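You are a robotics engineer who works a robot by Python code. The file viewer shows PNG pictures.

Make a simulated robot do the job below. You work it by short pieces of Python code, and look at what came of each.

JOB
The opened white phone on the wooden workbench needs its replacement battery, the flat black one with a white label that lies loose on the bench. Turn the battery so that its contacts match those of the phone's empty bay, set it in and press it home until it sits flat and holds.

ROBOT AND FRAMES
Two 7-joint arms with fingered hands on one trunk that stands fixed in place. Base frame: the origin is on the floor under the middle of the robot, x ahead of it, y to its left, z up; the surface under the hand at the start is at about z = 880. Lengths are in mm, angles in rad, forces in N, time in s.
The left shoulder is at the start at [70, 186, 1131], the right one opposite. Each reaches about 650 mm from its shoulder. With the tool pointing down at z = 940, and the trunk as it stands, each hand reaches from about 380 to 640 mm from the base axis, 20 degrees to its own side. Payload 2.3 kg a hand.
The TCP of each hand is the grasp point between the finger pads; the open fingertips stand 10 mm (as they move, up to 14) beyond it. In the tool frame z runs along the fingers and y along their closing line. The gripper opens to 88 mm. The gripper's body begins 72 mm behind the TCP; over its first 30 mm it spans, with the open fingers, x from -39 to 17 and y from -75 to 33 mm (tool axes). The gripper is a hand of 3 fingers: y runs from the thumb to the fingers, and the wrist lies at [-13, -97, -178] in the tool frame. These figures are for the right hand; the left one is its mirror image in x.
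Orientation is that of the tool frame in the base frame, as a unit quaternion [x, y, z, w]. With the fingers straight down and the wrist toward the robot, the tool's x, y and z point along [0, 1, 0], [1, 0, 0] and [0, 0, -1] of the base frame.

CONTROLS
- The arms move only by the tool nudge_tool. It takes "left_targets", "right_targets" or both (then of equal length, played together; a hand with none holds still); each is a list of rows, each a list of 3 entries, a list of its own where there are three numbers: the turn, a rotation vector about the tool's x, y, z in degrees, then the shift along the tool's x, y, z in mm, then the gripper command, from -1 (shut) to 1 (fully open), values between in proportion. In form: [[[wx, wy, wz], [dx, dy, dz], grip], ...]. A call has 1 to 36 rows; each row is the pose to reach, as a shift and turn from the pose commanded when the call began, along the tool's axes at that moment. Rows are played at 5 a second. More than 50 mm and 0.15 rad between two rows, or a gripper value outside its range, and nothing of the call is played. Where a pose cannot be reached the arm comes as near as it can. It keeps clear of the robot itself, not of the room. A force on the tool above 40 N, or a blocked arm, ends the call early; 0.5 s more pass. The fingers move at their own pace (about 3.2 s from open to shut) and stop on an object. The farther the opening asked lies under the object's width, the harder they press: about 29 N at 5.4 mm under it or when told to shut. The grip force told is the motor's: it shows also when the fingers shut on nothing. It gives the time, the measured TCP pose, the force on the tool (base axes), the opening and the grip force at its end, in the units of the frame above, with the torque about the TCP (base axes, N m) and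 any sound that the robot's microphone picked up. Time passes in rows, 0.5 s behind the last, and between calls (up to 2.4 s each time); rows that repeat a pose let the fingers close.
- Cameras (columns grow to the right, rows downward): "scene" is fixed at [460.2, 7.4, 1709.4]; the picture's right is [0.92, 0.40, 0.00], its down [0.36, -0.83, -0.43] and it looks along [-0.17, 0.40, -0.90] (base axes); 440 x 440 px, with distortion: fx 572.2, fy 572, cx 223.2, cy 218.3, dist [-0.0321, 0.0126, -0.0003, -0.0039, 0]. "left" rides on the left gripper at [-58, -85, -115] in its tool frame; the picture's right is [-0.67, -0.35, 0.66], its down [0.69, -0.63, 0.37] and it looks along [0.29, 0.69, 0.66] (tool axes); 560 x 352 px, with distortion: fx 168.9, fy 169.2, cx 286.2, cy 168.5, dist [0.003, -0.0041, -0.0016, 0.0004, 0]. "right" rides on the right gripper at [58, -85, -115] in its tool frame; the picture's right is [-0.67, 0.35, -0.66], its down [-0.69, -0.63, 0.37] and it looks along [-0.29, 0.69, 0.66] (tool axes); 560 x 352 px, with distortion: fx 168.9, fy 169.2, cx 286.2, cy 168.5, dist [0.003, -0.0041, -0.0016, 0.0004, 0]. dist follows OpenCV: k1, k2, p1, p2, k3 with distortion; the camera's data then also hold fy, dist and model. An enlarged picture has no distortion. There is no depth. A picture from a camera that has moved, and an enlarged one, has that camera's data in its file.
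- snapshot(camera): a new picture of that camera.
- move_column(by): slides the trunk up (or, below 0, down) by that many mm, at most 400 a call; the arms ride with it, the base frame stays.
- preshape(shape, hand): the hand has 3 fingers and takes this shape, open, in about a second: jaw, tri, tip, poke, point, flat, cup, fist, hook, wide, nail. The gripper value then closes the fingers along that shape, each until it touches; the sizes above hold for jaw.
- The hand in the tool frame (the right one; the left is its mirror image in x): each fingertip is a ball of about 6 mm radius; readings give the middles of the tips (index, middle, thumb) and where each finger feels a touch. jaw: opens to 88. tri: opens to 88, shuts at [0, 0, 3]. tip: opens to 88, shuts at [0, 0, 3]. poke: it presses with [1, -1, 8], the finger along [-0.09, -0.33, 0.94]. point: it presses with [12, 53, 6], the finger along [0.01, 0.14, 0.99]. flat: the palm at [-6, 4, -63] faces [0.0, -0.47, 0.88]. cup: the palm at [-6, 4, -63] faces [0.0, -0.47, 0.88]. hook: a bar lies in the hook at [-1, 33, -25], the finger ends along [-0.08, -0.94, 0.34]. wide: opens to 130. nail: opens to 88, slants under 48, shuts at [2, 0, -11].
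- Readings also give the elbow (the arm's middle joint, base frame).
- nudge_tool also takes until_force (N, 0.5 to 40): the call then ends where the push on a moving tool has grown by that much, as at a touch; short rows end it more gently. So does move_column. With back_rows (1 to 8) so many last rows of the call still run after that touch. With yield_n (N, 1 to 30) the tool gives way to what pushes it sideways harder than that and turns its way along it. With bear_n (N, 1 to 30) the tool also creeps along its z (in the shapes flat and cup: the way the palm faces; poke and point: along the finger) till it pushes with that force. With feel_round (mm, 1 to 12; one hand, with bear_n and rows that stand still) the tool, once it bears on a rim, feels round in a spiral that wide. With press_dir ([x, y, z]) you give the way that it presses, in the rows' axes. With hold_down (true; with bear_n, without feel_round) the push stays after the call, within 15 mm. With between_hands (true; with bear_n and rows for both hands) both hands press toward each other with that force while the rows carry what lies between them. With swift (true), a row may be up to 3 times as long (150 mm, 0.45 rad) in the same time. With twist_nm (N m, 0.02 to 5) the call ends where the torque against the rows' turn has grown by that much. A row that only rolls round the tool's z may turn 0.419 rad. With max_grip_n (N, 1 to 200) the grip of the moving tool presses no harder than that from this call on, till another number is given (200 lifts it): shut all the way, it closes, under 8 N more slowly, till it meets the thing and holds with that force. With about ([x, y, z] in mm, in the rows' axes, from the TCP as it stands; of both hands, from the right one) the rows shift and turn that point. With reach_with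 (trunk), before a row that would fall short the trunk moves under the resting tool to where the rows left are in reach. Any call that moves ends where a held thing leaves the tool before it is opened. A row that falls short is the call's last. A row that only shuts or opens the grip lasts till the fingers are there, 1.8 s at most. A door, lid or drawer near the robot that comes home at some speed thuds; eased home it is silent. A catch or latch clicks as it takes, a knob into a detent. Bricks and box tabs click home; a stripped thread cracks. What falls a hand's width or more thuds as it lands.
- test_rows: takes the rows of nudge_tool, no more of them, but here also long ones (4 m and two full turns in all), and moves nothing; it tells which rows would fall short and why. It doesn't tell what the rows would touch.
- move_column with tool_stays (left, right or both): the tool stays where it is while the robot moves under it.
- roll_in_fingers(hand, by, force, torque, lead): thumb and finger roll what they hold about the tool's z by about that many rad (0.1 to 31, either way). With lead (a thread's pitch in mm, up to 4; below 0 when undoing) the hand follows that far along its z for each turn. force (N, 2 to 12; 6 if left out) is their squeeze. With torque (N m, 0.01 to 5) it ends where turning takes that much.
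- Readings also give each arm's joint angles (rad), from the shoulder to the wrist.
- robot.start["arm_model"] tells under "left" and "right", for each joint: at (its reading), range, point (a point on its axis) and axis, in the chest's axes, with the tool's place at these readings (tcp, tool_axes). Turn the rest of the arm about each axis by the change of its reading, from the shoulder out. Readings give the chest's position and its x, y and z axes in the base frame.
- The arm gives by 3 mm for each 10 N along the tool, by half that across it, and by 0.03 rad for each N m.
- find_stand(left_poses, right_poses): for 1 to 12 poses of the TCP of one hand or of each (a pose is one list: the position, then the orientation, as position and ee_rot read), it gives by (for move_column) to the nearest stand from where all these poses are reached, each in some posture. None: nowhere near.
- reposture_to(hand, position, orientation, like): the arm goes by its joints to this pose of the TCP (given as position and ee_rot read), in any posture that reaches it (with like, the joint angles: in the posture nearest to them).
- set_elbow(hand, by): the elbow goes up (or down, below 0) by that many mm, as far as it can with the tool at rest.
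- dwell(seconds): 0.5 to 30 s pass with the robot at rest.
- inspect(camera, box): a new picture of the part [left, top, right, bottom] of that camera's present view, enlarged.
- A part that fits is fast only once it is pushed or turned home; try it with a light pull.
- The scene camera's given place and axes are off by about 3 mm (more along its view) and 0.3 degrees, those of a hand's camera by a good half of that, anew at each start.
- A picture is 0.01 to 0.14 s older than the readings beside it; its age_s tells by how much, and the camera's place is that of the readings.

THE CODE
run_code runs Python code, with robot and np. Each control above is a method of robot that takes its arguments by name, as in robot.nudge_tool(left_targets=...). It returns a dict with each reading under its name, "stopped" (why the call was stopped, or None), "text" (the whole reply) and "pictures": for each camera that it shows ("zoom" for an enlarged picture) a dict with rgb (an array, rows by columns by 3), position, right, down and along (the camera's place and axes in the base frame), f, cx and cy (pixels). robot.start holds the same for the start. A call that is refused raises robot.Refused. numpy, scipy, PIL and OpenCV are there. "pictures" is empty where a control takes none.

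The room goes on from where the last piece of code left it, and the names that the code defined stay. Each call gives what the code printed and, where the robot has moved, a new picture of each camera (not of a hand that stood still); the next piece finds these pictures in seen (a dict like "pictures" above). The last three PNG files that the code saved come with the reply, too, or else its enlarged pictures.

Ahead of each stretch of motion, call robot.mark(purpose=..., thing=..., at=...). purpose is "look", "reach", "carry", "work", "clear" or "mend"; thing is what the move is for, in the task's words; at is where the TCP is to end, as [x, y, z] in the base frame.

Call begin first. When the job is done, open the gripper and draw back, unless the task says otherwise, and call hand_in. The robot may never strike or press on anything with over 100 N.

Request:
begin()

```text
The code runs in /workdir/runs/start0.
clock: 0.0
left_position: [287.9, 352.9, 1110.7]
left_ee_rot: [0.707, 0.707, 0.0, 0.0]
left_contact_force: [0.8, 0.0, -0.8]
left_ft_torque: [0.01, -0.03, 0.0]
left_gripper_width: 87.6
left_grip_force: 0.0
left_shape: jaw
left_fingertips: [[-5.4, 49.0, 2.0], [9.9, 50.0, 3.2], [-0.1, -50.1, 1.4]]
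left_joint angles: [2.77, -0.216, -1.342, 2.066, -2.016, 1.246, 1.426]
left_elbow: [160.4, 158.1, 1339.9]
right_position: [465.7, 31.1, 1059.9]
right_ee_rot: [0.707, 0.707, -0.001, 0.0]
right_contact_force: [0.5, 0.4, -0.3]
right_ft_torque: [0.03, 0.0, -0.01]
right_gripper_width: 87.4
right_grip_force: 0.1
right_shape: jaw
right_fingertips: [[5.5, 48.5, 1.9], [-9.3, 50.4, 3.6], [0.3, -49.7, 1.3]]
right_joint angles: [2.347, -0.066, 0.956, 1.339, 1.88, 1.005, -1.866]
right_elbow: [240.2, -153.3, 1281.1]
trunk travel left (down, up): [-689.0, 151.0]
chest position: [5.1, 2.8, 1131.2]
chest axes: [[1.0, 0.0004, -0.0041], [-0.0004, 1.0, -0.0019], [0.0041, 0.0019, 1.0]]
at 0 s; pictures: scene, right, left
```

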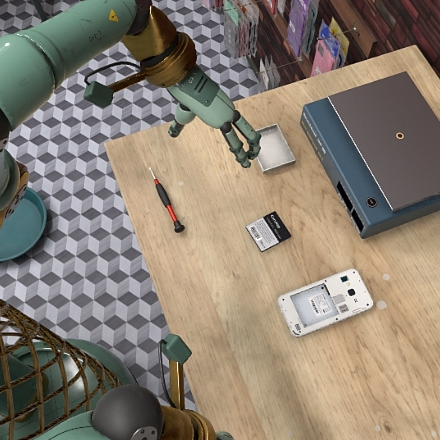

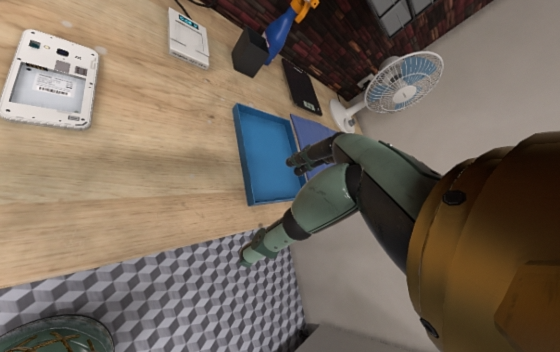

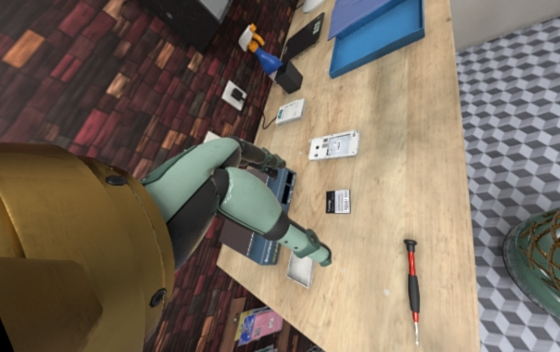

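```python
from PIL import Image
import cv2
print(robot.start.keys())
for k,v in robot.start['pictures'].items():
    print(k,{a:b for a,b in v.items() if a!='rgb'})
z1=robot.inspect(camera='scene',box=[232,195,305,268])
z2=robot.inspect(camera='scene',box=[270,248,380,358])
for n,z in (('b',z1),('p',z2)):
    p=z['pictures']['zoom']; print({a:b for a,b in p.items() if a!='rgb'},p['rgb'].shape)
    Image.fromarray(p['rgb']).save(n+'.png')
print(z1['text'])
print(robot.start['arm_model'])
```

```text
dict_keys(['stopped', 'text', 'clock', 'left_position', 'left_ee_rot', 'left_contact_force', 'left_ft_torque', 'left_gripper_width', 'left_grip_force', 'left_shape', 'left_fingertips', 'left_joint angles', 'left_elbow', 'right_position', 'right_ee_rot', 'right_contact_force', 'right_ft_torque', 'right_gripper_width', 'right_grip_force', 'right_shape', 'right_fingertips', 'right_joint angles', 'right_elbow', 'trunk travel left (down, up)', 'chest position', 'chest axes', 'pictures', 'arm_model'])
scene {'position': array([ 460.2,    7.4, 1709.4]), 'right': array([0.9172, 0.3985, 0.    ]), 'down': array([ 0.3596, -0.8276, -0.4311]), 'along': array([-0.1718,  0.3954, -0.9023]), 'f': 572.2, 'cx': 223.2, 'cy': 218.3, 'fy': 572.0, 'dist': array([-0.0321,  0.0126, -0.0003, -0.0039,  0.    ]), 'model': 'radial', 'age_s': 0.109}
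right {'position': array([ 382.5,   88.8, 1177.7]), 'right': array([ 0.3497, -0.6694,  0.6554]), 'down': array([-0.6289, -0.6864, -0.3652]), 'along': array([ 0.6943, -0.2845, -0.661 ]), 'f': 168.9, 'cx': 286.2, 'cy': 168.5, 'fy': 169.2, 'dist': array([ 0.003 , -0.0041, -0.0016,  0.0004,  0.    ]), 'model': 'radial', 'age_s': 0.044}
left {'position': array([ 201.6,  296. , 1227. ]), 'right': array([-0.3461, -0.6696, -0.6572]), 'down': array([-0.6303,  0.6849, -0.3658]), 'along': array([ 0.695 ,  0.2876, -0.6591]), 'f': 168.9, 'cx': 286.2, 'cy': 168.5, 'fy': 169.2, 'dist': array([ 0.003 , -0.0041, -0.0016,  0.0004,  0.    ]), 'model': 'radial', 'age_s': 0.022}
{'position': array([ 460.2,    7.4, 1709.4]), 'right': array([0.9172, 0.3985, 0.    ]), 'down': array([ 0.3596, -0.8276, -0.4311]), 'along': array([-0.1718,  0.3954, -0.9023]), 'f': 3439.4, 'cx': -53.0, 'cy': 140.3, 'age_s': 0.109} (440, 440, 3)
{'position': array([ 460.2,    7.4, 1709.4]), 'right': array([0.9172, 0.3985, 0.    ]), 'down': array([ 0.3596, -0.8276, -0.4311]), 'along': array([-0.1718,  0.3954, -0.9023]), 'f': 2262.4, 'cx': -185.4, 'cy': -117.0, 'age_s': 0.109} (440, 440, 3)
6.01 times; it has an f, cx and cy of its own
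{'left': {'at': [2.77019, -0.21555, -1.34163, 2.06699, -2.01533, 1.24617, 1.42524], 'range': [[-1.15192, 2.96706], [-0.40143, 2.56563], [-2.56563, 2.56563], [0.03491, 2.51327], [-2.86234, 2.86234], [-2.00713, 2.00713], [-3.00197, 3.00197]], 'point': [[65.4, 130.1, 0.2], [65.4, 183.8, 0.3], [89.5, 169.0, 62.9], [152.3, 156.3, 211.5], [168.3, 225.9, 208.7], [180.5, 360.7, 160.9], [214.0, 360.9, 117.2]], 'axis': [[0.0, -1.0, -0.0019], [-0.9333, -0.0007, 0.3592], [-0.3508, 0.2157, -0.9113], [-0.8914, 0.2212, 0.3956], [-0.0852, -0.9391, 0.333], [-0.7852, -0.1425, -0.6027], [-0.6085, -0.0029, 0.7935]], 'slides': [False, False, False, False, False, False, False], 'tcp': [278.9, 348.7, -16.2], 'tool_axes': [[0.0004, 1.0, 0.004], [1.0, -0.0004, 0.0085], [0.0085, 0.004, -1.0]]}, 'right': {'at': [2.34747, -0.06685, 0.95714, 1.33954, 1.87955, 1.00566, -1.86576], 'range': [[-1.15192, 2.96706], [-0.40143, 2.56563], [-2.56563, 2.56563], [0.03491, 2.51327], [-2.86234, 2.86234], [-2.00713, 2.00713], [-3.00197, 3.00197]], 'point': [[65.4, -134.4, -0.3], [65.4, -188.1, -0.4], [114.1, -183.6, 47.8], [236.0, -154.3, 150.1], [285.1, -102.4, 149.7], [359.6, 13.9, 110.5], [393.1, 14.1, 66.8]], 'axis': [[0.0, -1.0, -0.0019], [0.7038, 0.0014, -0.7104], [0.7088, 0.0654, 0.7023], [-0.6027, 0.5735, 0.5548], [0.5193, 0.8098, -0.2731], [-0.7604, 0.2919, -0.5802], [0.6076, 0.0039, -0.7943]], 'slides': [False, False, False, False, False, False, False], 'tcp': [457.8, 27.4, -66.6], 'tool_axes': [[-0.0013, 1.0, 0.0039], [1.0, 0.0013, 0.0072], [0.0072, 0.0039, -1.0]]}}
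at 0 s; pictures: b.png, p.png
```

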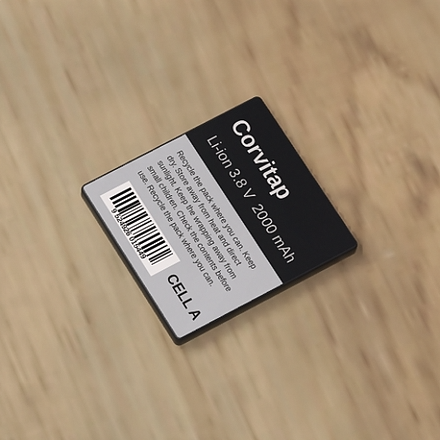

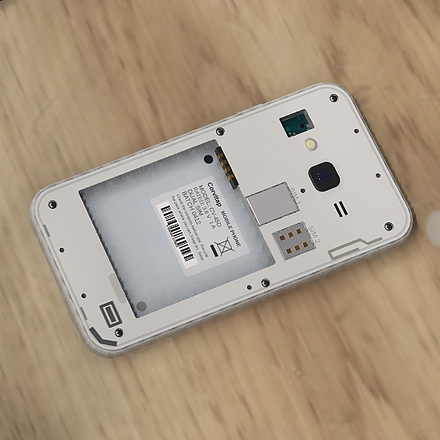

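```python
def zoom(cam,box,name=None,scale=1):
    p=robot.inspect(camera=cam,box=box)['pictures']['zoom']
    if name:
        im=Image.fromarray(p['rgb'])
        if scale!=1: im=im.resize((int(im.width*scale),int(im.height*scale)),Image.BICUBIC)
        im.save(name)
    return p
Zb=z1['pictures']['zoom']; Zp=z2['pictures']['zoom']
Zbay=zoom('scene',[279,266,352,339],'bay.png',2)
Lb=zoom('left',[305,181,371,223],'lb.png',2)
Rp=zoom('right',[0,20,170,135],'rp.png',2)
```

```text
at 0 s; pictures: bay.png, lb.png, rp.png
```

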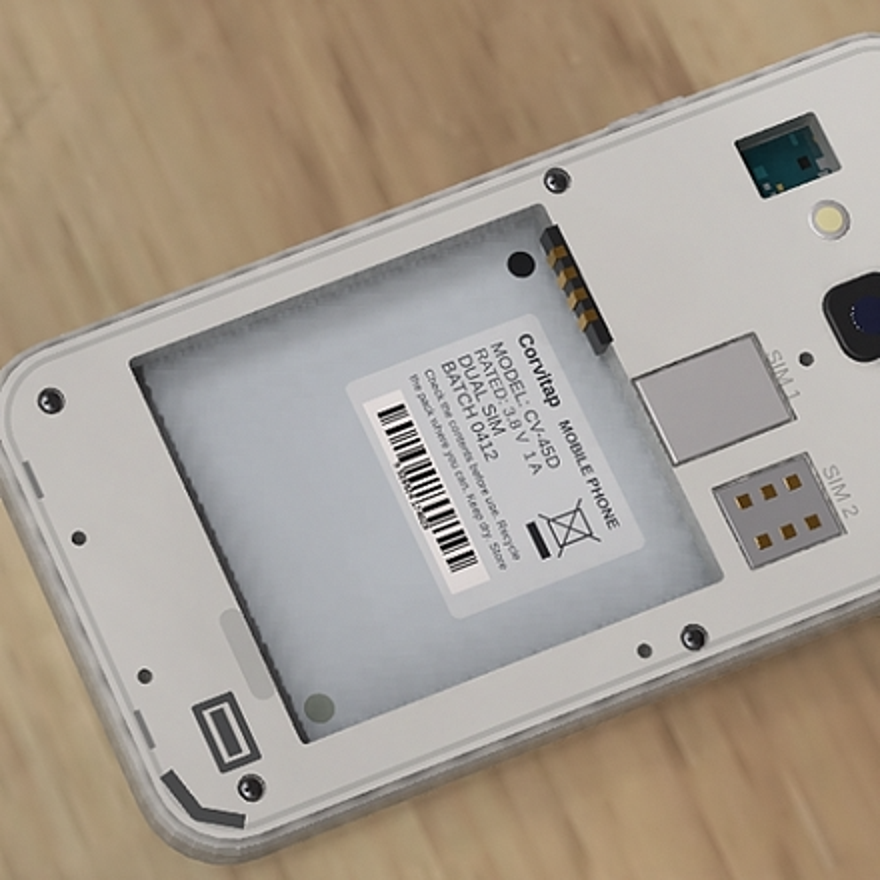

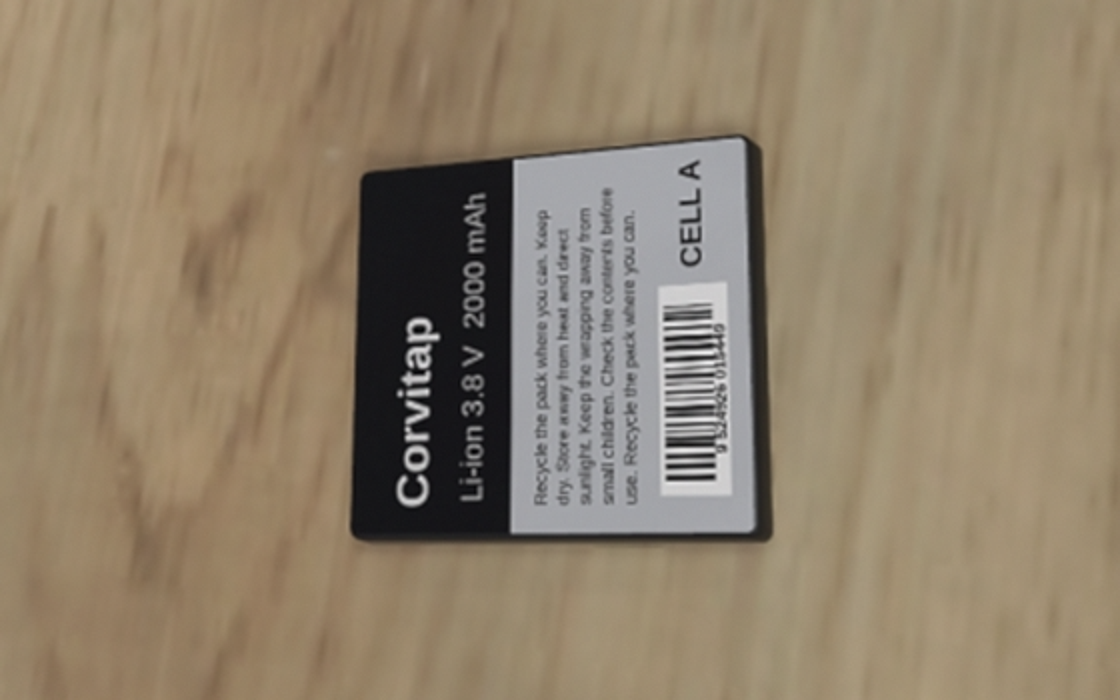

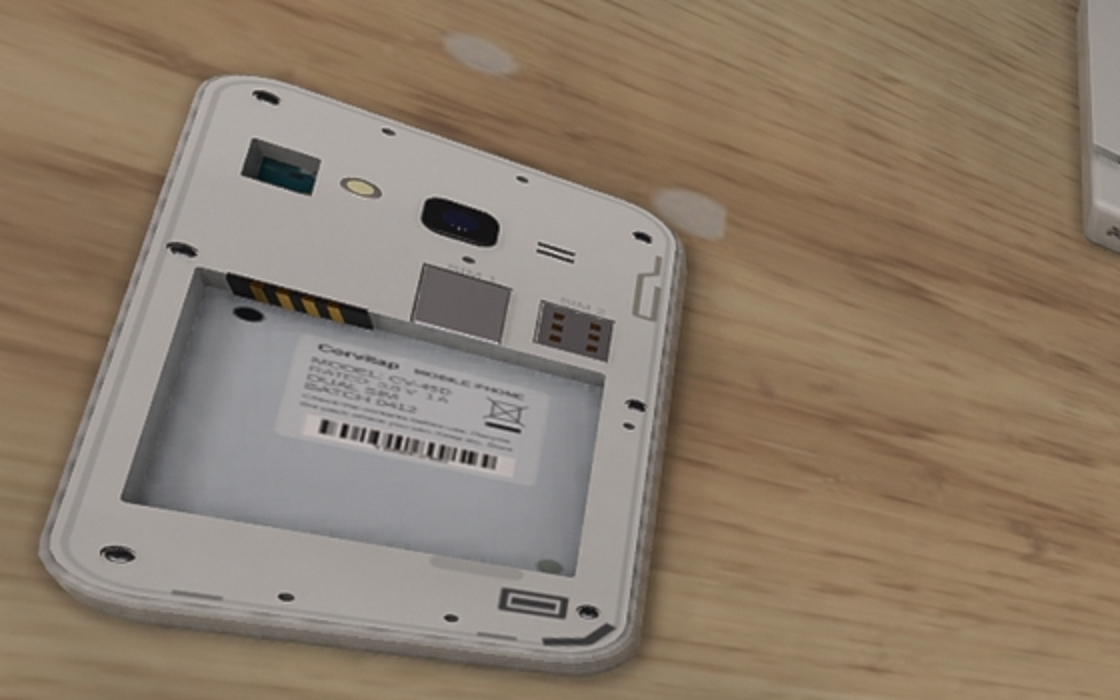

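```python
from scipy.spatial.transform import Rotation as Rot
np.set_printoptions(precision=2,suppress=True,linewidth=150)
def ray(p,u,v,s=1):
    u=(u+0.5)/s-0.5; v=(v+0.5)/s-0.5
    x=(u-p['cx'])/p['f']; y=(v-p['cy'])/p.get('fy',p['f'])
    if 'dist' in p:
        K=np.array([[p['f'],0,p['cx']],[0,p['fy'],p['cy']],[0,0,1]])
        x,y=cv2.undistortPoints(np.array([[[u,v]]],float),K,np.array(p['dist']))[0,0]
    d=p['along']+x*p['right']+y*p['down']
    return np.array(p['position'],float),d/np.linalg.norm(d)
def onz(p,u,v,z,s=1):
    o,d=ray(p,u,v,s); return o+d*(z-o[2])/d[2]
def tri(rs):
    A=np.zeros((3,3));b=np.zeros(3)
    for o,d in rs:
        M=np.eye(3)-np.outer(d,d);A+=M;b+=M@o
    X=np.linalg.solve(A,b)
    return X,[float(np.linalg.norm(np.cross(X-o,d))) for o,d in rs]
def proj(p,X,s=1):
    q=np.array(X,float)-p['position']; z=q@p['along']
    u=p['cx']+p['f']*(q@p['right'])/z; v=p['cy']+p.get('fy',p['f'])*(q@p['down'])/z
    return np.array([(u+.5)*s-.5,(v+.5)*s-.5])
bay_s=[(131,358),(544,203),(724,579),(304,744)]
bay_r=[(120,500),(196,267),(605,374),(574,577)]
for a,b in zip(bay_s,bay_r):
    print(tri([ray(Zbay,*a,2),ray(Rp,*b,2)]), onz(Zbay,*a,889,2), onz(Rp,*b,889,2))
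bat_s=[(78,181),(259,95),(358,245),(176,339)]
bat_l=[(757,535),(350,537),(361,172),(747,134)]
for a,b in zip(bat_s,bat_l):
    print(tri([ray(Zb,*a),ray(Lb,*b,2)]), onz(Zb,*a,885), onz(Lb,*b,885,2))
Lp=zoom('left',[300,122,370,166],'lp.png',2)
Image.fromarray(Zb['rgb']).resize((1100,1100),Image.BICUBIC).save('b.png')
```

```text
(array([446.26, 289.55, 887.98]), [0.5136482492730028, 0.5136482492730422]) [446.7  288.88 889.  ] [445.64 289.19 889.  ]
(array([486.77, 329.08, 889.38]), [0.7278068325917536, 0.7278068325919189]) [487.35 328.75 889.  ] [486.38 329.94 889.  ]
(array([523.35, 290.95, 891.05]), [0.27427857909421466, 0.2742785790941739]) [523.68 291.43 889.  ] [524.2  292.63 889.  ]
(array([483.24, 251.46, 889.01]), [0.08351862717667699, 0.08351862717649663]) [483.29 251.39 889.  ] [483.19 251.53 889.  ]
(array([338.99, 371.36, 882.59]), [1.2123927565955055, 1.2123927565955674]) [339.72 371.52 885.  ] [337.43 369.69 885.  ]
(array([373.63, 416.76, 878.65]), [0.5390244366819366, 0.5390244366819329]) [374.38 414.21 885.  ] [370.27 414.01 885.  ]
(array([413.72, 385.37, 880.58]), [0.3063103947364837, 0.3063103947365854]) [414.05 383.68 885.  ] [410.86 383.94 885.  ]
(array([379.74, 340.5 , 882.35]), [0.6121727507894714, 0.6121727507896093]) [380.22 340.04 885.  ] [378.04 339.61 885.  ]
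at 0 s; pictures: lp.png, b.png
```

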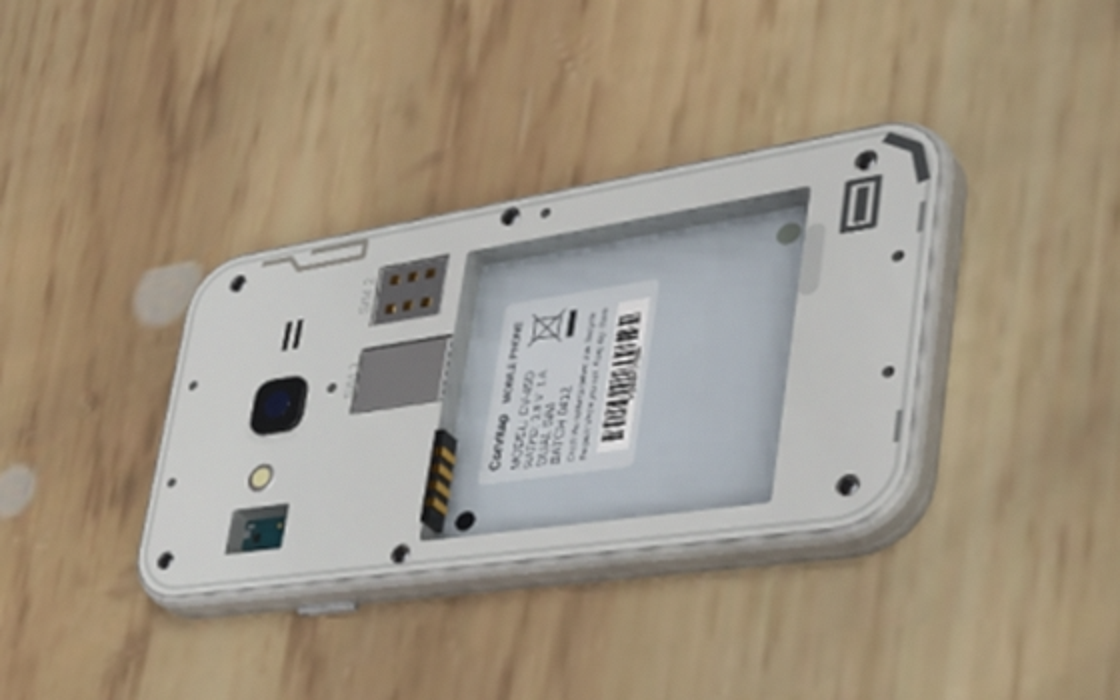

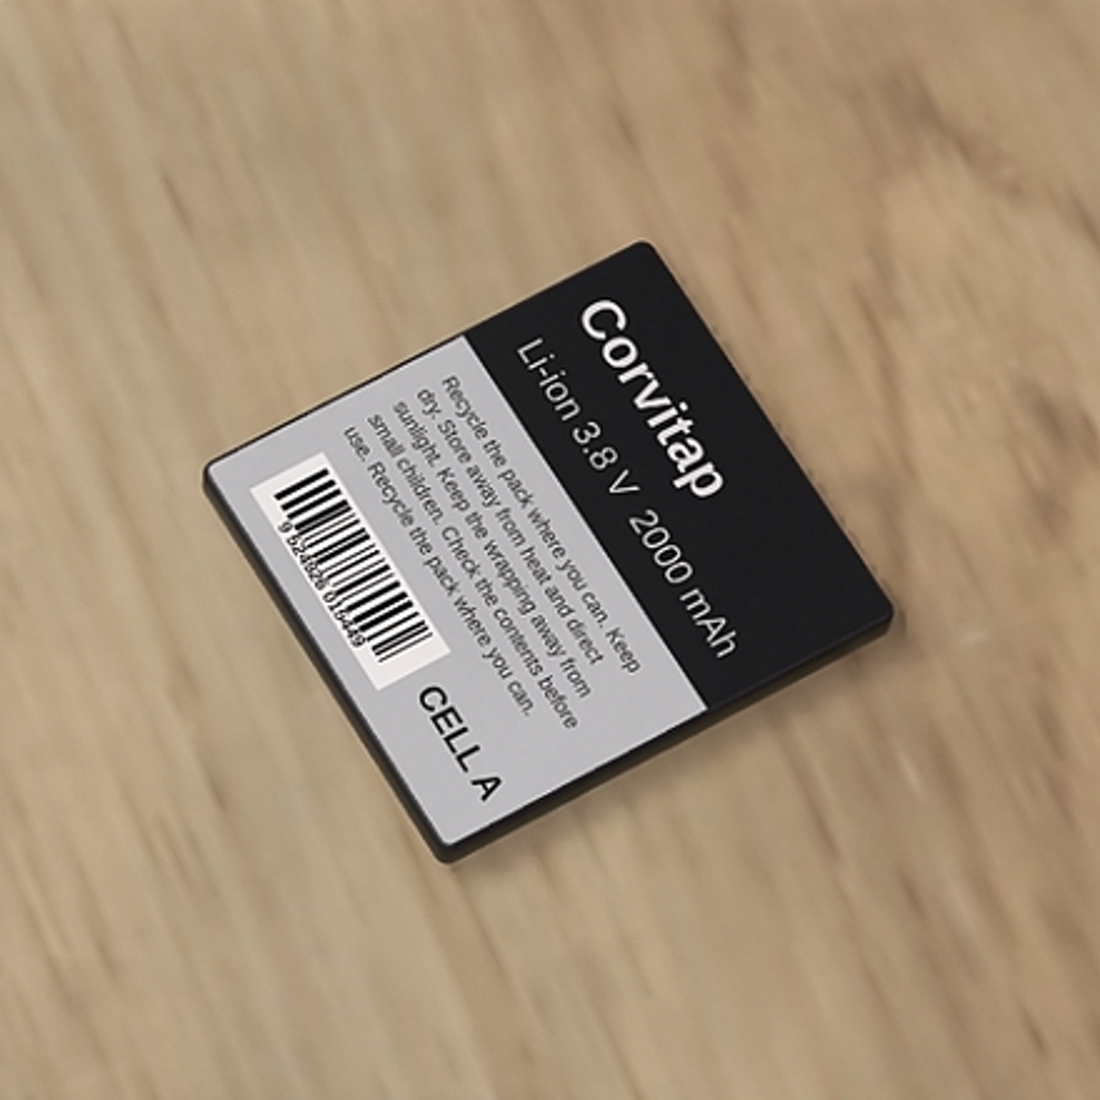

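```python
from scipy.spatial.transform import Slerp
def Rtool(head,pitch=0,roll=0):
    # tool x along heading (deg), z down; pitch>0: +x end goes down; roll about tool x
    h=np.radians(head); x=np.array([np.cos(h),np.sin(h),0]); z=np.array([0,0,-1.]); y=np.cross(z,x)
    return Rot.from_matrix(np.c_[x,y,z])*Rot.from_rotvec([0,-np.radians(pitch),0])*Rot.from_rotvec([np.radians(roll),0,0])
cmd={'p':np.array(robot.start['left_position'],float),'R':Rot.from_quat(robot.start['left_ee_rot'])}
def rows(poses):
    out=[]
    for p,R,g in poses:
        out.append([np.degrees((cmd['R'].inv()*R).as_rotvec()).tolist(),cmd['R'].inv().apply(np.array(p)-cmd['p']).tolist(),float(g)])
    return out
def gval(w): return w/44-1
def show(r):
    for k in ('stopped','clock','left_position','left_ee_rot','left_contact_force','left_ft_torque','left_gripper_width','left_grip_force','left_fingertips'):
        print(k,r.get(k))
print(Rtool(51.5).as_matrix(), Rtool(44.6,8).as_matrix())
t=robot.test_rows(left_targets=rows([([372,371.5,930],Rtool(51.5),.5),([372,371.5,890],Rtool(51.5),.5),([372,371.5,930],Rtool(51.5),.5),([478,283,925],Rtool(44.6,8),.5),([480,285,900],Rtool(44.6,8),.5),([485,290,895],Rtool(44.6,0),.5)]))
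print(t['text'])
for uv in [(365,238),(300,120),(262,173),(296,161),(180,232)]:
    print(uv,onz(robot.start['pictures']['scene'],*uv,880))
a=Lb['rgb'][50:290,340:410].astype(float)
Image.fromarray(np.clip((a/255)**0.5*255,0,255).astype('uint8')).resize((280,960),Image.BICUBIC).save('end.png')
```

```text
[[ 0.62  0.78  0.  ]
 [ 0.78 -0.62  0.  ]
 [ 0.    0.   -1.  ]] [[ 0.71  0.7  -0.1 ]
 [ 0.7  -0.71 -0.1 ]
 [-0.14 -0.   -0.99]]
every row is in reach
left fingertips at the last pose, as now bent (base frame): [[515.0, 251.0, 894.0], [526.0, 260.0, 893.0], [449.0, 325.0, 895.0]]
(365, 238) [522.65 428.8  880.  ]
(300, 120) [349.85 600.03 880.  ]
(262, 173) [328.34 473.68 880.  ]
(296, 161) [372.45 518.41 880.  ]
(180, 232) [249.   321.41 880.  ]
at 0 s; pictures: scene, end.png
```

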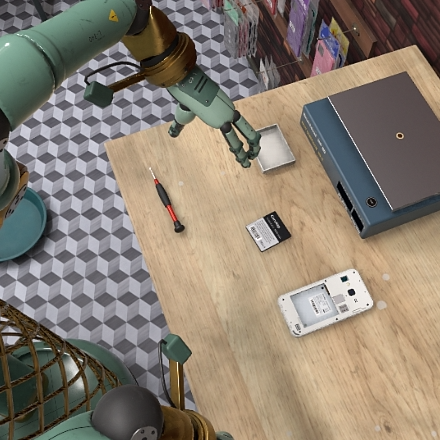

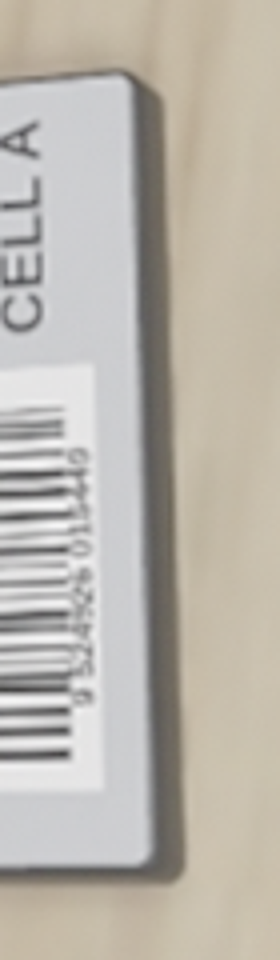

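```python
log=[]
def go(poses,**kw):
    r=robot.nudge_tool(left_targets=rows(poses),**kw)
    if r['stopped'] or 'bear_n' in kw:
        cmd['p']=np.array(r['left_position'],float); cmd['R']=poses[-1][1] if 'bear_n' in kw else Rot.from_quat(r['left_ee_rot'])
    else:
        cmd['p']=np.array(poses[-1][0],float); cmd['R']=poses[-1][1]
    cmd['g']=poses[-1][2]
    log.append(r); return r
def line(p1,R1,g1,n,ease=True):
    sl=Slerp([0,1],Rot.concatenate([cmd['R'],R1])); out=[]
    for i in range(1,n+1):
        s=i/n
        if ease: s=s*s*(3-2*s)
        out.append((cmd['p']+(np.array(p1)-cmd['p'])*s,sl(s),cmd['g']+(g1-cmd['g'])*s))
    return out
cmd['g']=1
robot.mark(purpose='reach',thing='replacement battery',at=[373,372.5,925])
r=go(line([373,372.5,925],Rtool(51.5),gval(64),10))
print(r['text'])
```

```text
clock: 3.1
left_position: [371.8, 370.9, 928.2]
left_ee_rot: [0.9, 0.436, -0.001, 0.002]
left_contact_force: [0.8, -0.1, 0.3]
left_ft_torque: [-0.01, -0.03, -0.01]
left_gripper_width: 64.9
left_grip_force: 0.0
left_shape: jaw
left_fingertips: [[-4.9, 37.4, 3.2], [8.9, 37.7, 3.6], [-0.3, -37.5, 3.4]]
left_joint angles: [2.225, 0.379, -0.833, 1.588, -1.826, 1.162, 0.778]
left_elbow: [240.7, 288.3, 1244.2]
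right_position: [466.0, 31.0, 1059.8]
right_ee_rot: [0.707, 0.707, -0.001, 0.0]
right_contact_force: [0.0, 1.1, -0.5]
right_ft_torque: [-0.01, 0.03, -0.02]
right_gripper_width: 87.6
right_grip_force: 0.0
right_shape: jaw
right_fingertips: [[5.5, 48.5, 1.9], [-9.3, 50.4, 3.6], [0.3, -49.7, 1.3]]
right_joint angles: [2.351, -0.063, 0.956, 1.347, 1.88, 1.005, -1.866]
right_elbow: [240.5, -154.3, 1279.3]
left joints allow a turn about the tool's z of: [1.222, -4.014]
trunk travel left (down, up): [-689.0, 151.0]
chest position: [5.8, 4.5, 1131.7]
chest axes: [[1.0, 0.0, -0.005], [0.0, 1.0, -0.0029], [0.005, 0.0029, 1.0]]
at 3 s; pictures: scene, left
```

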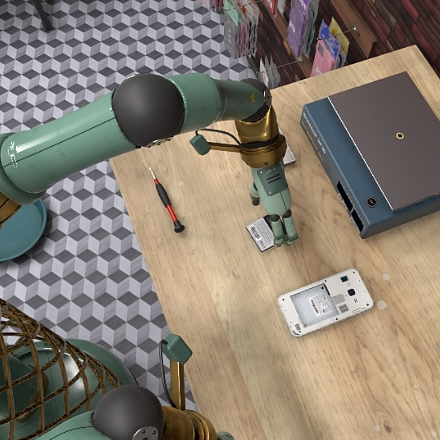

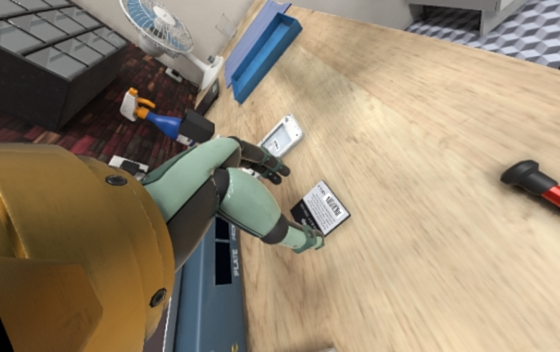

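```python
s=robot.snapshot(camera='left'); print(s.keys()); print(s['text'])
print({a:b for a,b in s['pictures']['left'].items() if a!='rgb'})
print({a:b for a,b in r['pictures']['left'].items() if a!='rgb'} if 'left' in r['pictures'] else None)
L2b=zoom('left',[250,160,400,255],'l2b.png',2)
L2p=zoom('left',[235,108,328,166],'l2p.png',2)
S2=zoom('scene',[232,185,305,258],'s2.png',2)
```

```text
dict_keys(['stopped', 'text', 'taken', 'pictures'])
taken
{'position': array([ 269.5,  379.5, 1043.3]), 'right': array([-0.69, -0.31, -0.65]), 'down': array([-0.07,  0.93, -0.37]), 'along': array([ 0.72, -0.21, -0.66]), 'f': 168.9, 'cx': 286.2, 'cy': 168.5, 'fy': 169.2, 'dist': array([ 0., -0., -0.,  0.,  0.]), 'model': 'radial', 'age_s': 0.025}
None
at 3 s; pictures: l2b.png, l2p.png, s2.png
```

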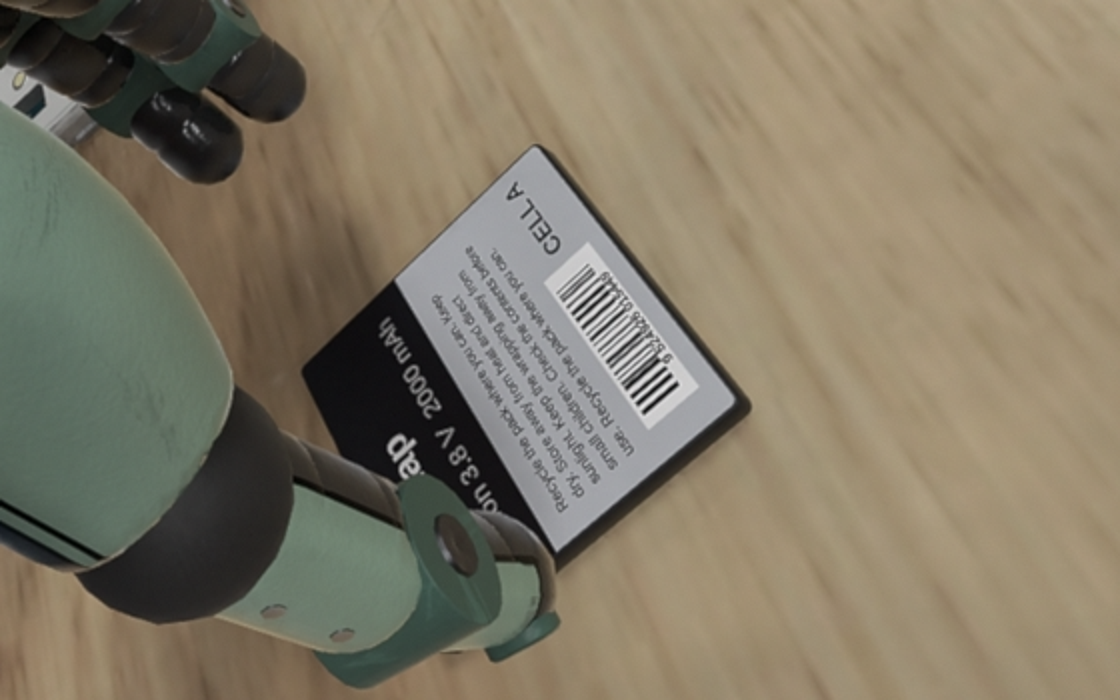

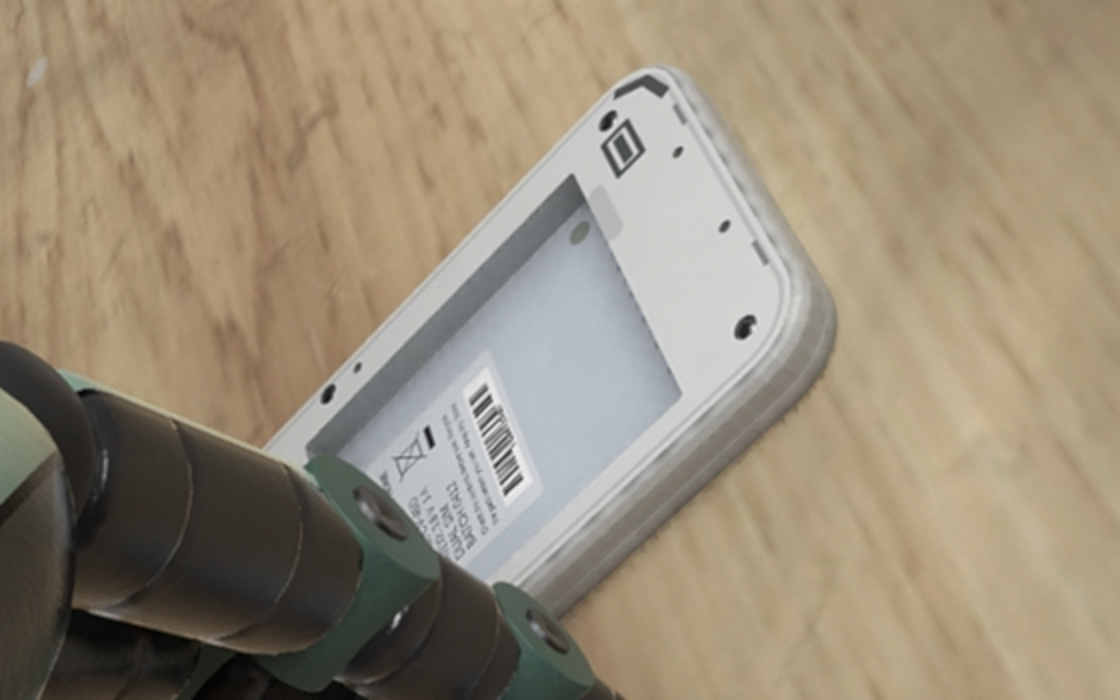

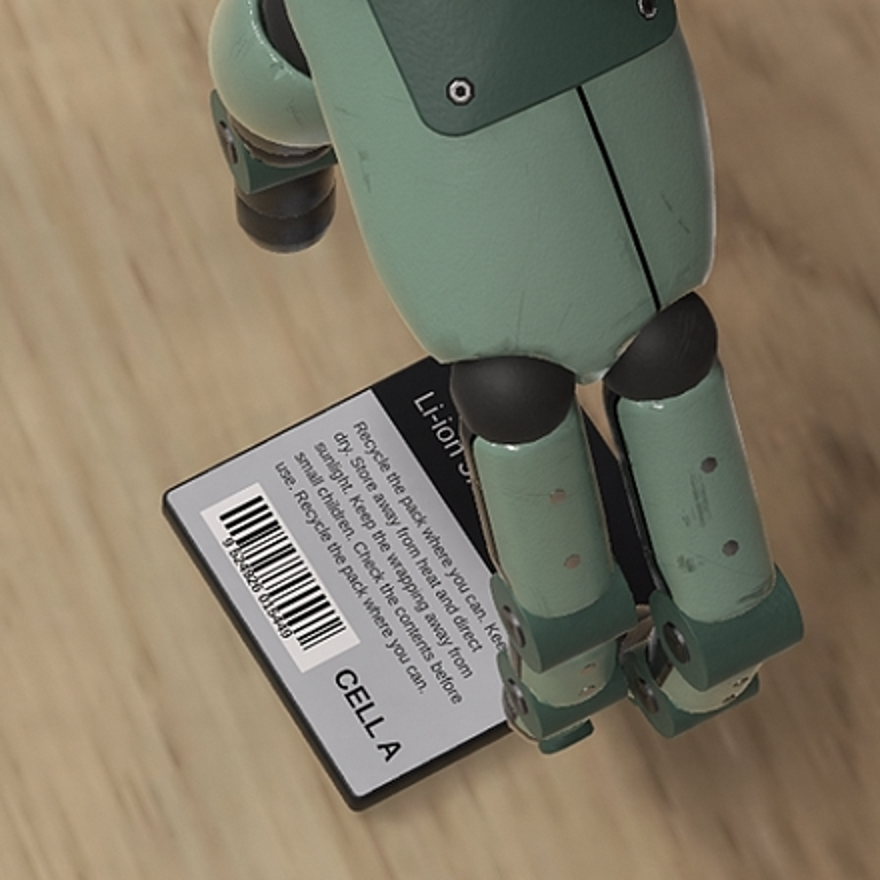

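```python
A=[(513,159),(511,533),(658,286),(726,282),(732,495),(661,495)]
B=[(395,279),(555,553),(544,281),(587,241),(698,389),(650,429)]
C=[(707,709),(465,336),(380,689),(450,652),(323,452),(250,487)]
for a,b,c in zip(A,B,C):
    X,e=tri([ray(Lb,*a,2),ray(L2b,*b,2)]); Y,f=tri([ray(Zb,*c,2.5),ray(L2b,*b,2)])
    print(X,np.array(e),Y,np.array(f),onz(L2b,*b,884.5,2))
print('bay')
for a,b,c in [((810,186),(573,172),bay_s[3]),((771,501),(682,397),bay_s[0]),((466,252),(304,446),bay_s[2])]:
    X,e=tri([ray(Lp,*a,2),ray(L2p,*b,2)]); Y,f=tri([ray(Zbay,*c,2),ray(L2p,*b,2)])
    print(X,np.array(e),Y,np.array(f))
R=Rot.from_quat(r['left_ee_rot']);P=np.array(r['left_position'])
for tp in r['left_fingertips']:
    X=P+R.apply(tp); print(X,proj(L2b,X,2),proj(S2,X,2))
R0=Rot.from_quat(robot.start['left_ee_rot'])
print(R0.inv().apply(Lb['position']-robot.start['left_position']),R.inv().apply(L2b['position']-P))
print(r['pictures'].keys(), seen['left']['position'],L2b['position'])
```

```text
[392.98 364.17 891.69] [0.17 0.17] [399.23 364.41 884.97] [1.3 1.3] [398.64 363.35 884.5 ]
[352.48 392.38 895.3 ] [0.34 0.34] [360.03 394.7  884.11] [1.38 1.38] [358.91 393.49 884.5 ]
[366.33 359.28 892.58] [0.16 0.16] [369.21 356.38 885.31] [2.66 2.66] [371.71 358.25 884.5 ]
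[361.5  352.45 892.15] [0.33 0.33] [369.65 355.48 886.63] [5.67 5.67] [366.53 351.16 884.5 ]
[340.97 367.94 891.73] [0.63 0.63] [348.68 371.72 886.01] [5.74 5.74] [345.09 367.5  884.5 ]
[345.14 374.44 893.7 ] [0.31 0.31] [347.89 372.28 885.42] [2.55 2.55] [350.15 374.21 884.5 ]
bay
[479.4  252.24 891.66] [0.38 0.38] [482.8  250.67 889.35] [0.76 0.76]
[442.41 288.78 891.77] [0.08 0.08] [446.07 287.91 889.29] [1.04 1.04]
[519.2  292.86 891.75] [0.7 0.7] [523.5  291.14 888.79] [0.39 0.39]
[398.11 343.86 925.12] [270.66  76.73] [517.7  703.26]
[406.9  354.5  924.67] [208.93 140.52] [614.48 658.27]
[342.19 393.89 924.7 ] [495.81 571.54] [251.86 214.22]
[ -56.9  -86.3 -116.3] [ -57.07  -85.29 -115.13]
dict_keys([]) [ 269.5  379.5 1043.3] [ 269.5  379.5 1043.3]
at 3 s; pictures: none, as the robot has not moved
```

```python
robot.mark(purpose='reach',thing='replacement battery',at=[371,370.5,890])
Rg=Rtool(52.3)
ps=line([371.3,370.8,897],Rg,gval(64),6,ease=False)+[(np.array([371.3,370.8,z]),Rg,gval(64)) for z in np.arange(895.5,884,-1.0)]
r=go(ps,until_force=2.5)
print(r['text'])
```

```text
clock: 6.9
left_position: [370.2, 369.1, 889.9]
left_ee_rot: [0.898, 0.439, -0.001, 0.003]
left_contact_force: [0.4, 0.2, -1.1]
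left_ft_torque: [0.01, 0.01, -0.02]
left_gripper_width: 65.0
left_grip_force: 0.0
left_shape: jaw
left_fingertips: [[-4.9, 37.4, 3.2], [8.9, 37.7, 3.6], [-0.3, -37.5, 3.4]]
left_joint angles: [2.124, 0.433, -0.754, 1.574, -1.758, 1.105, 0.698]
left_elbow: [249.9, 295.1, 1223.4]
right_position: [466.1, 31.0, 1059.8]
right_ee_rot: [0.707, 0.707, -0.001, 0.0]
right_contact_force: [-0.3, 0.7, 0.0]
right_ft_torque: [0.02, -0.01, -0.01]
right_gripper_width: 87.6
right_grip_force: 0.0
right_shape: jaw
right_fingertips: [[5.5, 48.5, 1.9], [-9.3, 50.4, 3.6], [0.3, -49.7, 1.3]]
right_joint angles: [2.351, -0.063, 0.956, 1.347, 1.88, 1.005, -1.864]
right_elbow: [240.5, -154.3, 1279.3]
left joints allow a turn about the tool's z of: [1.222, -3.84]
trunk travel left (down, up): [-689.0, 151.0]
chest position: [5.9, 4.5, 1131.7]
chest axes: [[1.0, 0.0, -0.0051], [0.0, 1.0, -0.0029], [0.0051, 0.0029, 1.0]]
stopped in row 16 (left hand): the force on the tool changed by as much as was asked; the commanded pose now lies on the row's line, as far along as the tool got
at 7 s; pictures: scene, left
```

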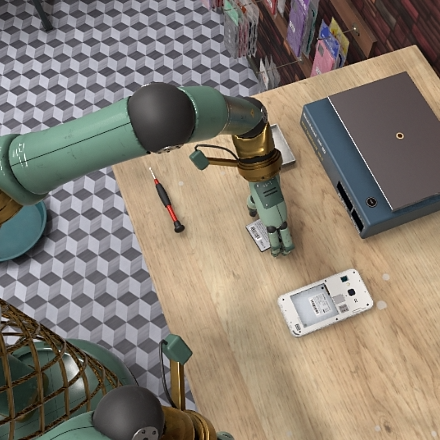

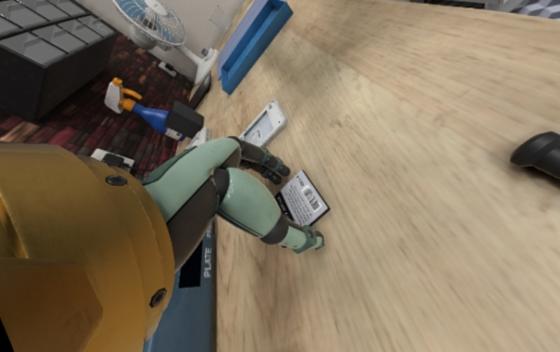

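```python
L3b=zoom('left',[240,160,390,255],'l3b.png',2)
S3=zoom('scene',[232,195,305,268],'s3.png',2)
R=Rot.from_quat(r['left_ee_rot']);P=np.array(r['left_position'])
print(R.inv().apply(L3b['position']-P))
for tp in r['left_fingertips']:
    X=P+R.apply(tp); print(X,proj(L3b,X,2),proj(S3,X,2))
```

```text
[ -57.88  -85.22 -115.93]
[396.71 342.24 886.89] [344.65  80.09] [478.69 705.55]
[405.42 352.95 886.43] [283.03 143.45] [571.5  661.27]
[340.43 391.87 886.33] [568.02 574.9 ] [220.36 232.72]
at 7 s; pictures: l3b.png, s3.png
```

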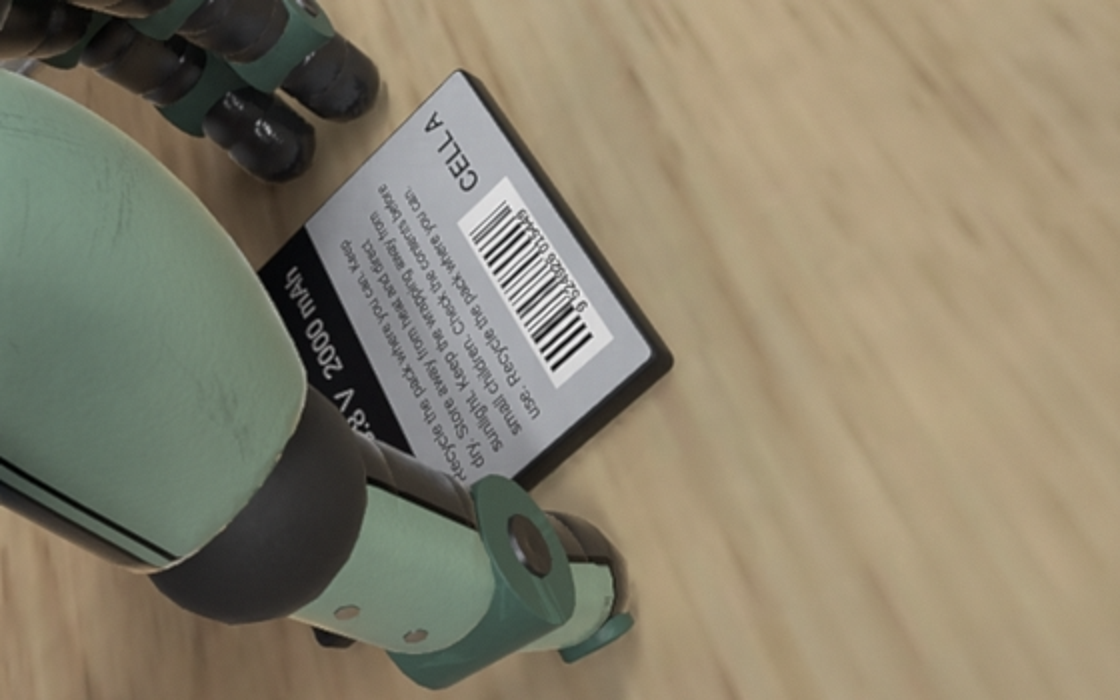

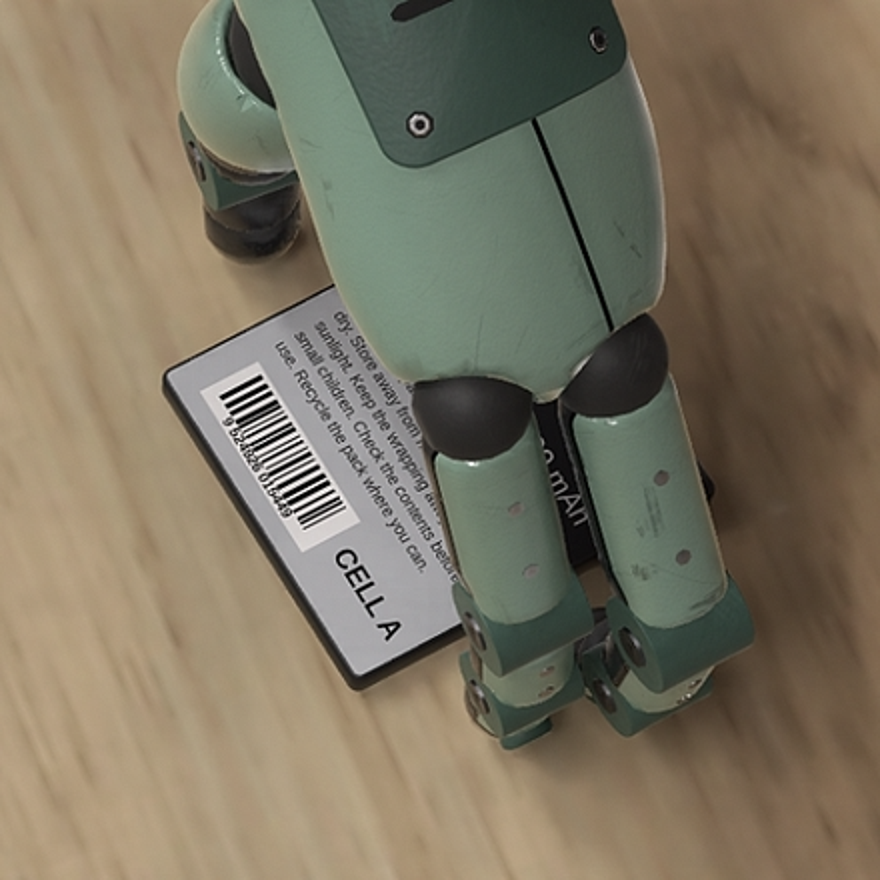

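```python
for uv in [(459,66),(659,349),(304,227)]:
    X=onz(L3b,*uv,885.3,2); print(X,R.inv().apply(X-P))
X=onz(L3b,657,349,885.3,2)
for d in (4,5,6): print(d,proj(L3b,X-[0,0,d],2))
cmd['p']=np.array([371.3,370.8,889.9]); cmd['R']=Rg
robot.mark(purpose='reach',thing='replacement battery',at=[370.2,369.1,889.9])
r=go([(cmd['p'],Rg,-1)]*3,max_grip_n=7)
print(r['text'])
L4b=zoom('left',[240,160,390,255],'l4b.png',2)
S4=zoom('scene',[232,195,305,268],'s4.png',2)
```

```text
[377.82 337.81 885.3 ] [-19.99  25.21   4.8 ]
[337.83 366.98 885.3 ] [-21.53 -24.26   4.59]
[396.47 363.93 885.3 ] [12.08 23.89  4.65]
4 [675.01 357.02]
5 [679.39 358.99]
6 [683.73 360.94]
clock: 8.6
left_position: [369.3, 369.6, 890.1]
left_ee_rot: [0.898, 0.439, -0.002, 0.002]
left_contact_force: [-0.2, 0.6, 2.2]
left_mean force: [-0.15, 0.14, 1.01]
left_ft_torque: [0.03, 0.04, -0.03]
left_gripper_width: 45.1
left_grip_force: 5.3
left_shape: jaw
left_fingertips: [[-5.3, 25.5, 2.6], [9.5, 25.7, 3.0], [-0.8, -31.2, 3.0]]
left_touch: [[-5.3, 21.5, 5.8], [8.8, 22.3, 5.9], [-0.6, -29.1, 6.2]]
left_joint angles: [2.122, 0.433, -0.756, 1.567, -1.759, 1.107, 0.703]
left_elbow: [249.9, 295.1, 1223.4]
right_position: [465.9, 30.6, 1059.8]
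right_ee_rot: [0.707, 0.707, -0.001, 0.0]
right_contact_force: [0.4, 0.0, -0.4]
right_mean force: [-0.17, -0.18, -0.11]
right_ft_torque: [-0.03, 0.0, -0.01]
right_gripper_width: 87.6
right_grip_force: 0.1
right_shape: jaw
right_fingertips: [[5.5, 48.5, 1.9], [-9.3, 50.4, 3.6], [0.3, -49.7, 1.3]]
right_joint angles: [2.347, -0.063, 0.956, 1.342, 1.88, 1.005, -1.868]
right_elbow: [240.5, -154.3, 1279.3]
left joints allow a turn about the tool's z of: [1.222, -3.84]
trunk travel left (down, up): [-689.0, 151.0]
chest position: [5.4, 2.2, 1131.3]
chest axes: [[1.0, 0.0001, -0.0044], [-0.0001, 1.0, -0.0024], [0.0044, 0.0024, 1.0]]
at 9 s; pictures: scene, left, l4b.png, s4.png
```

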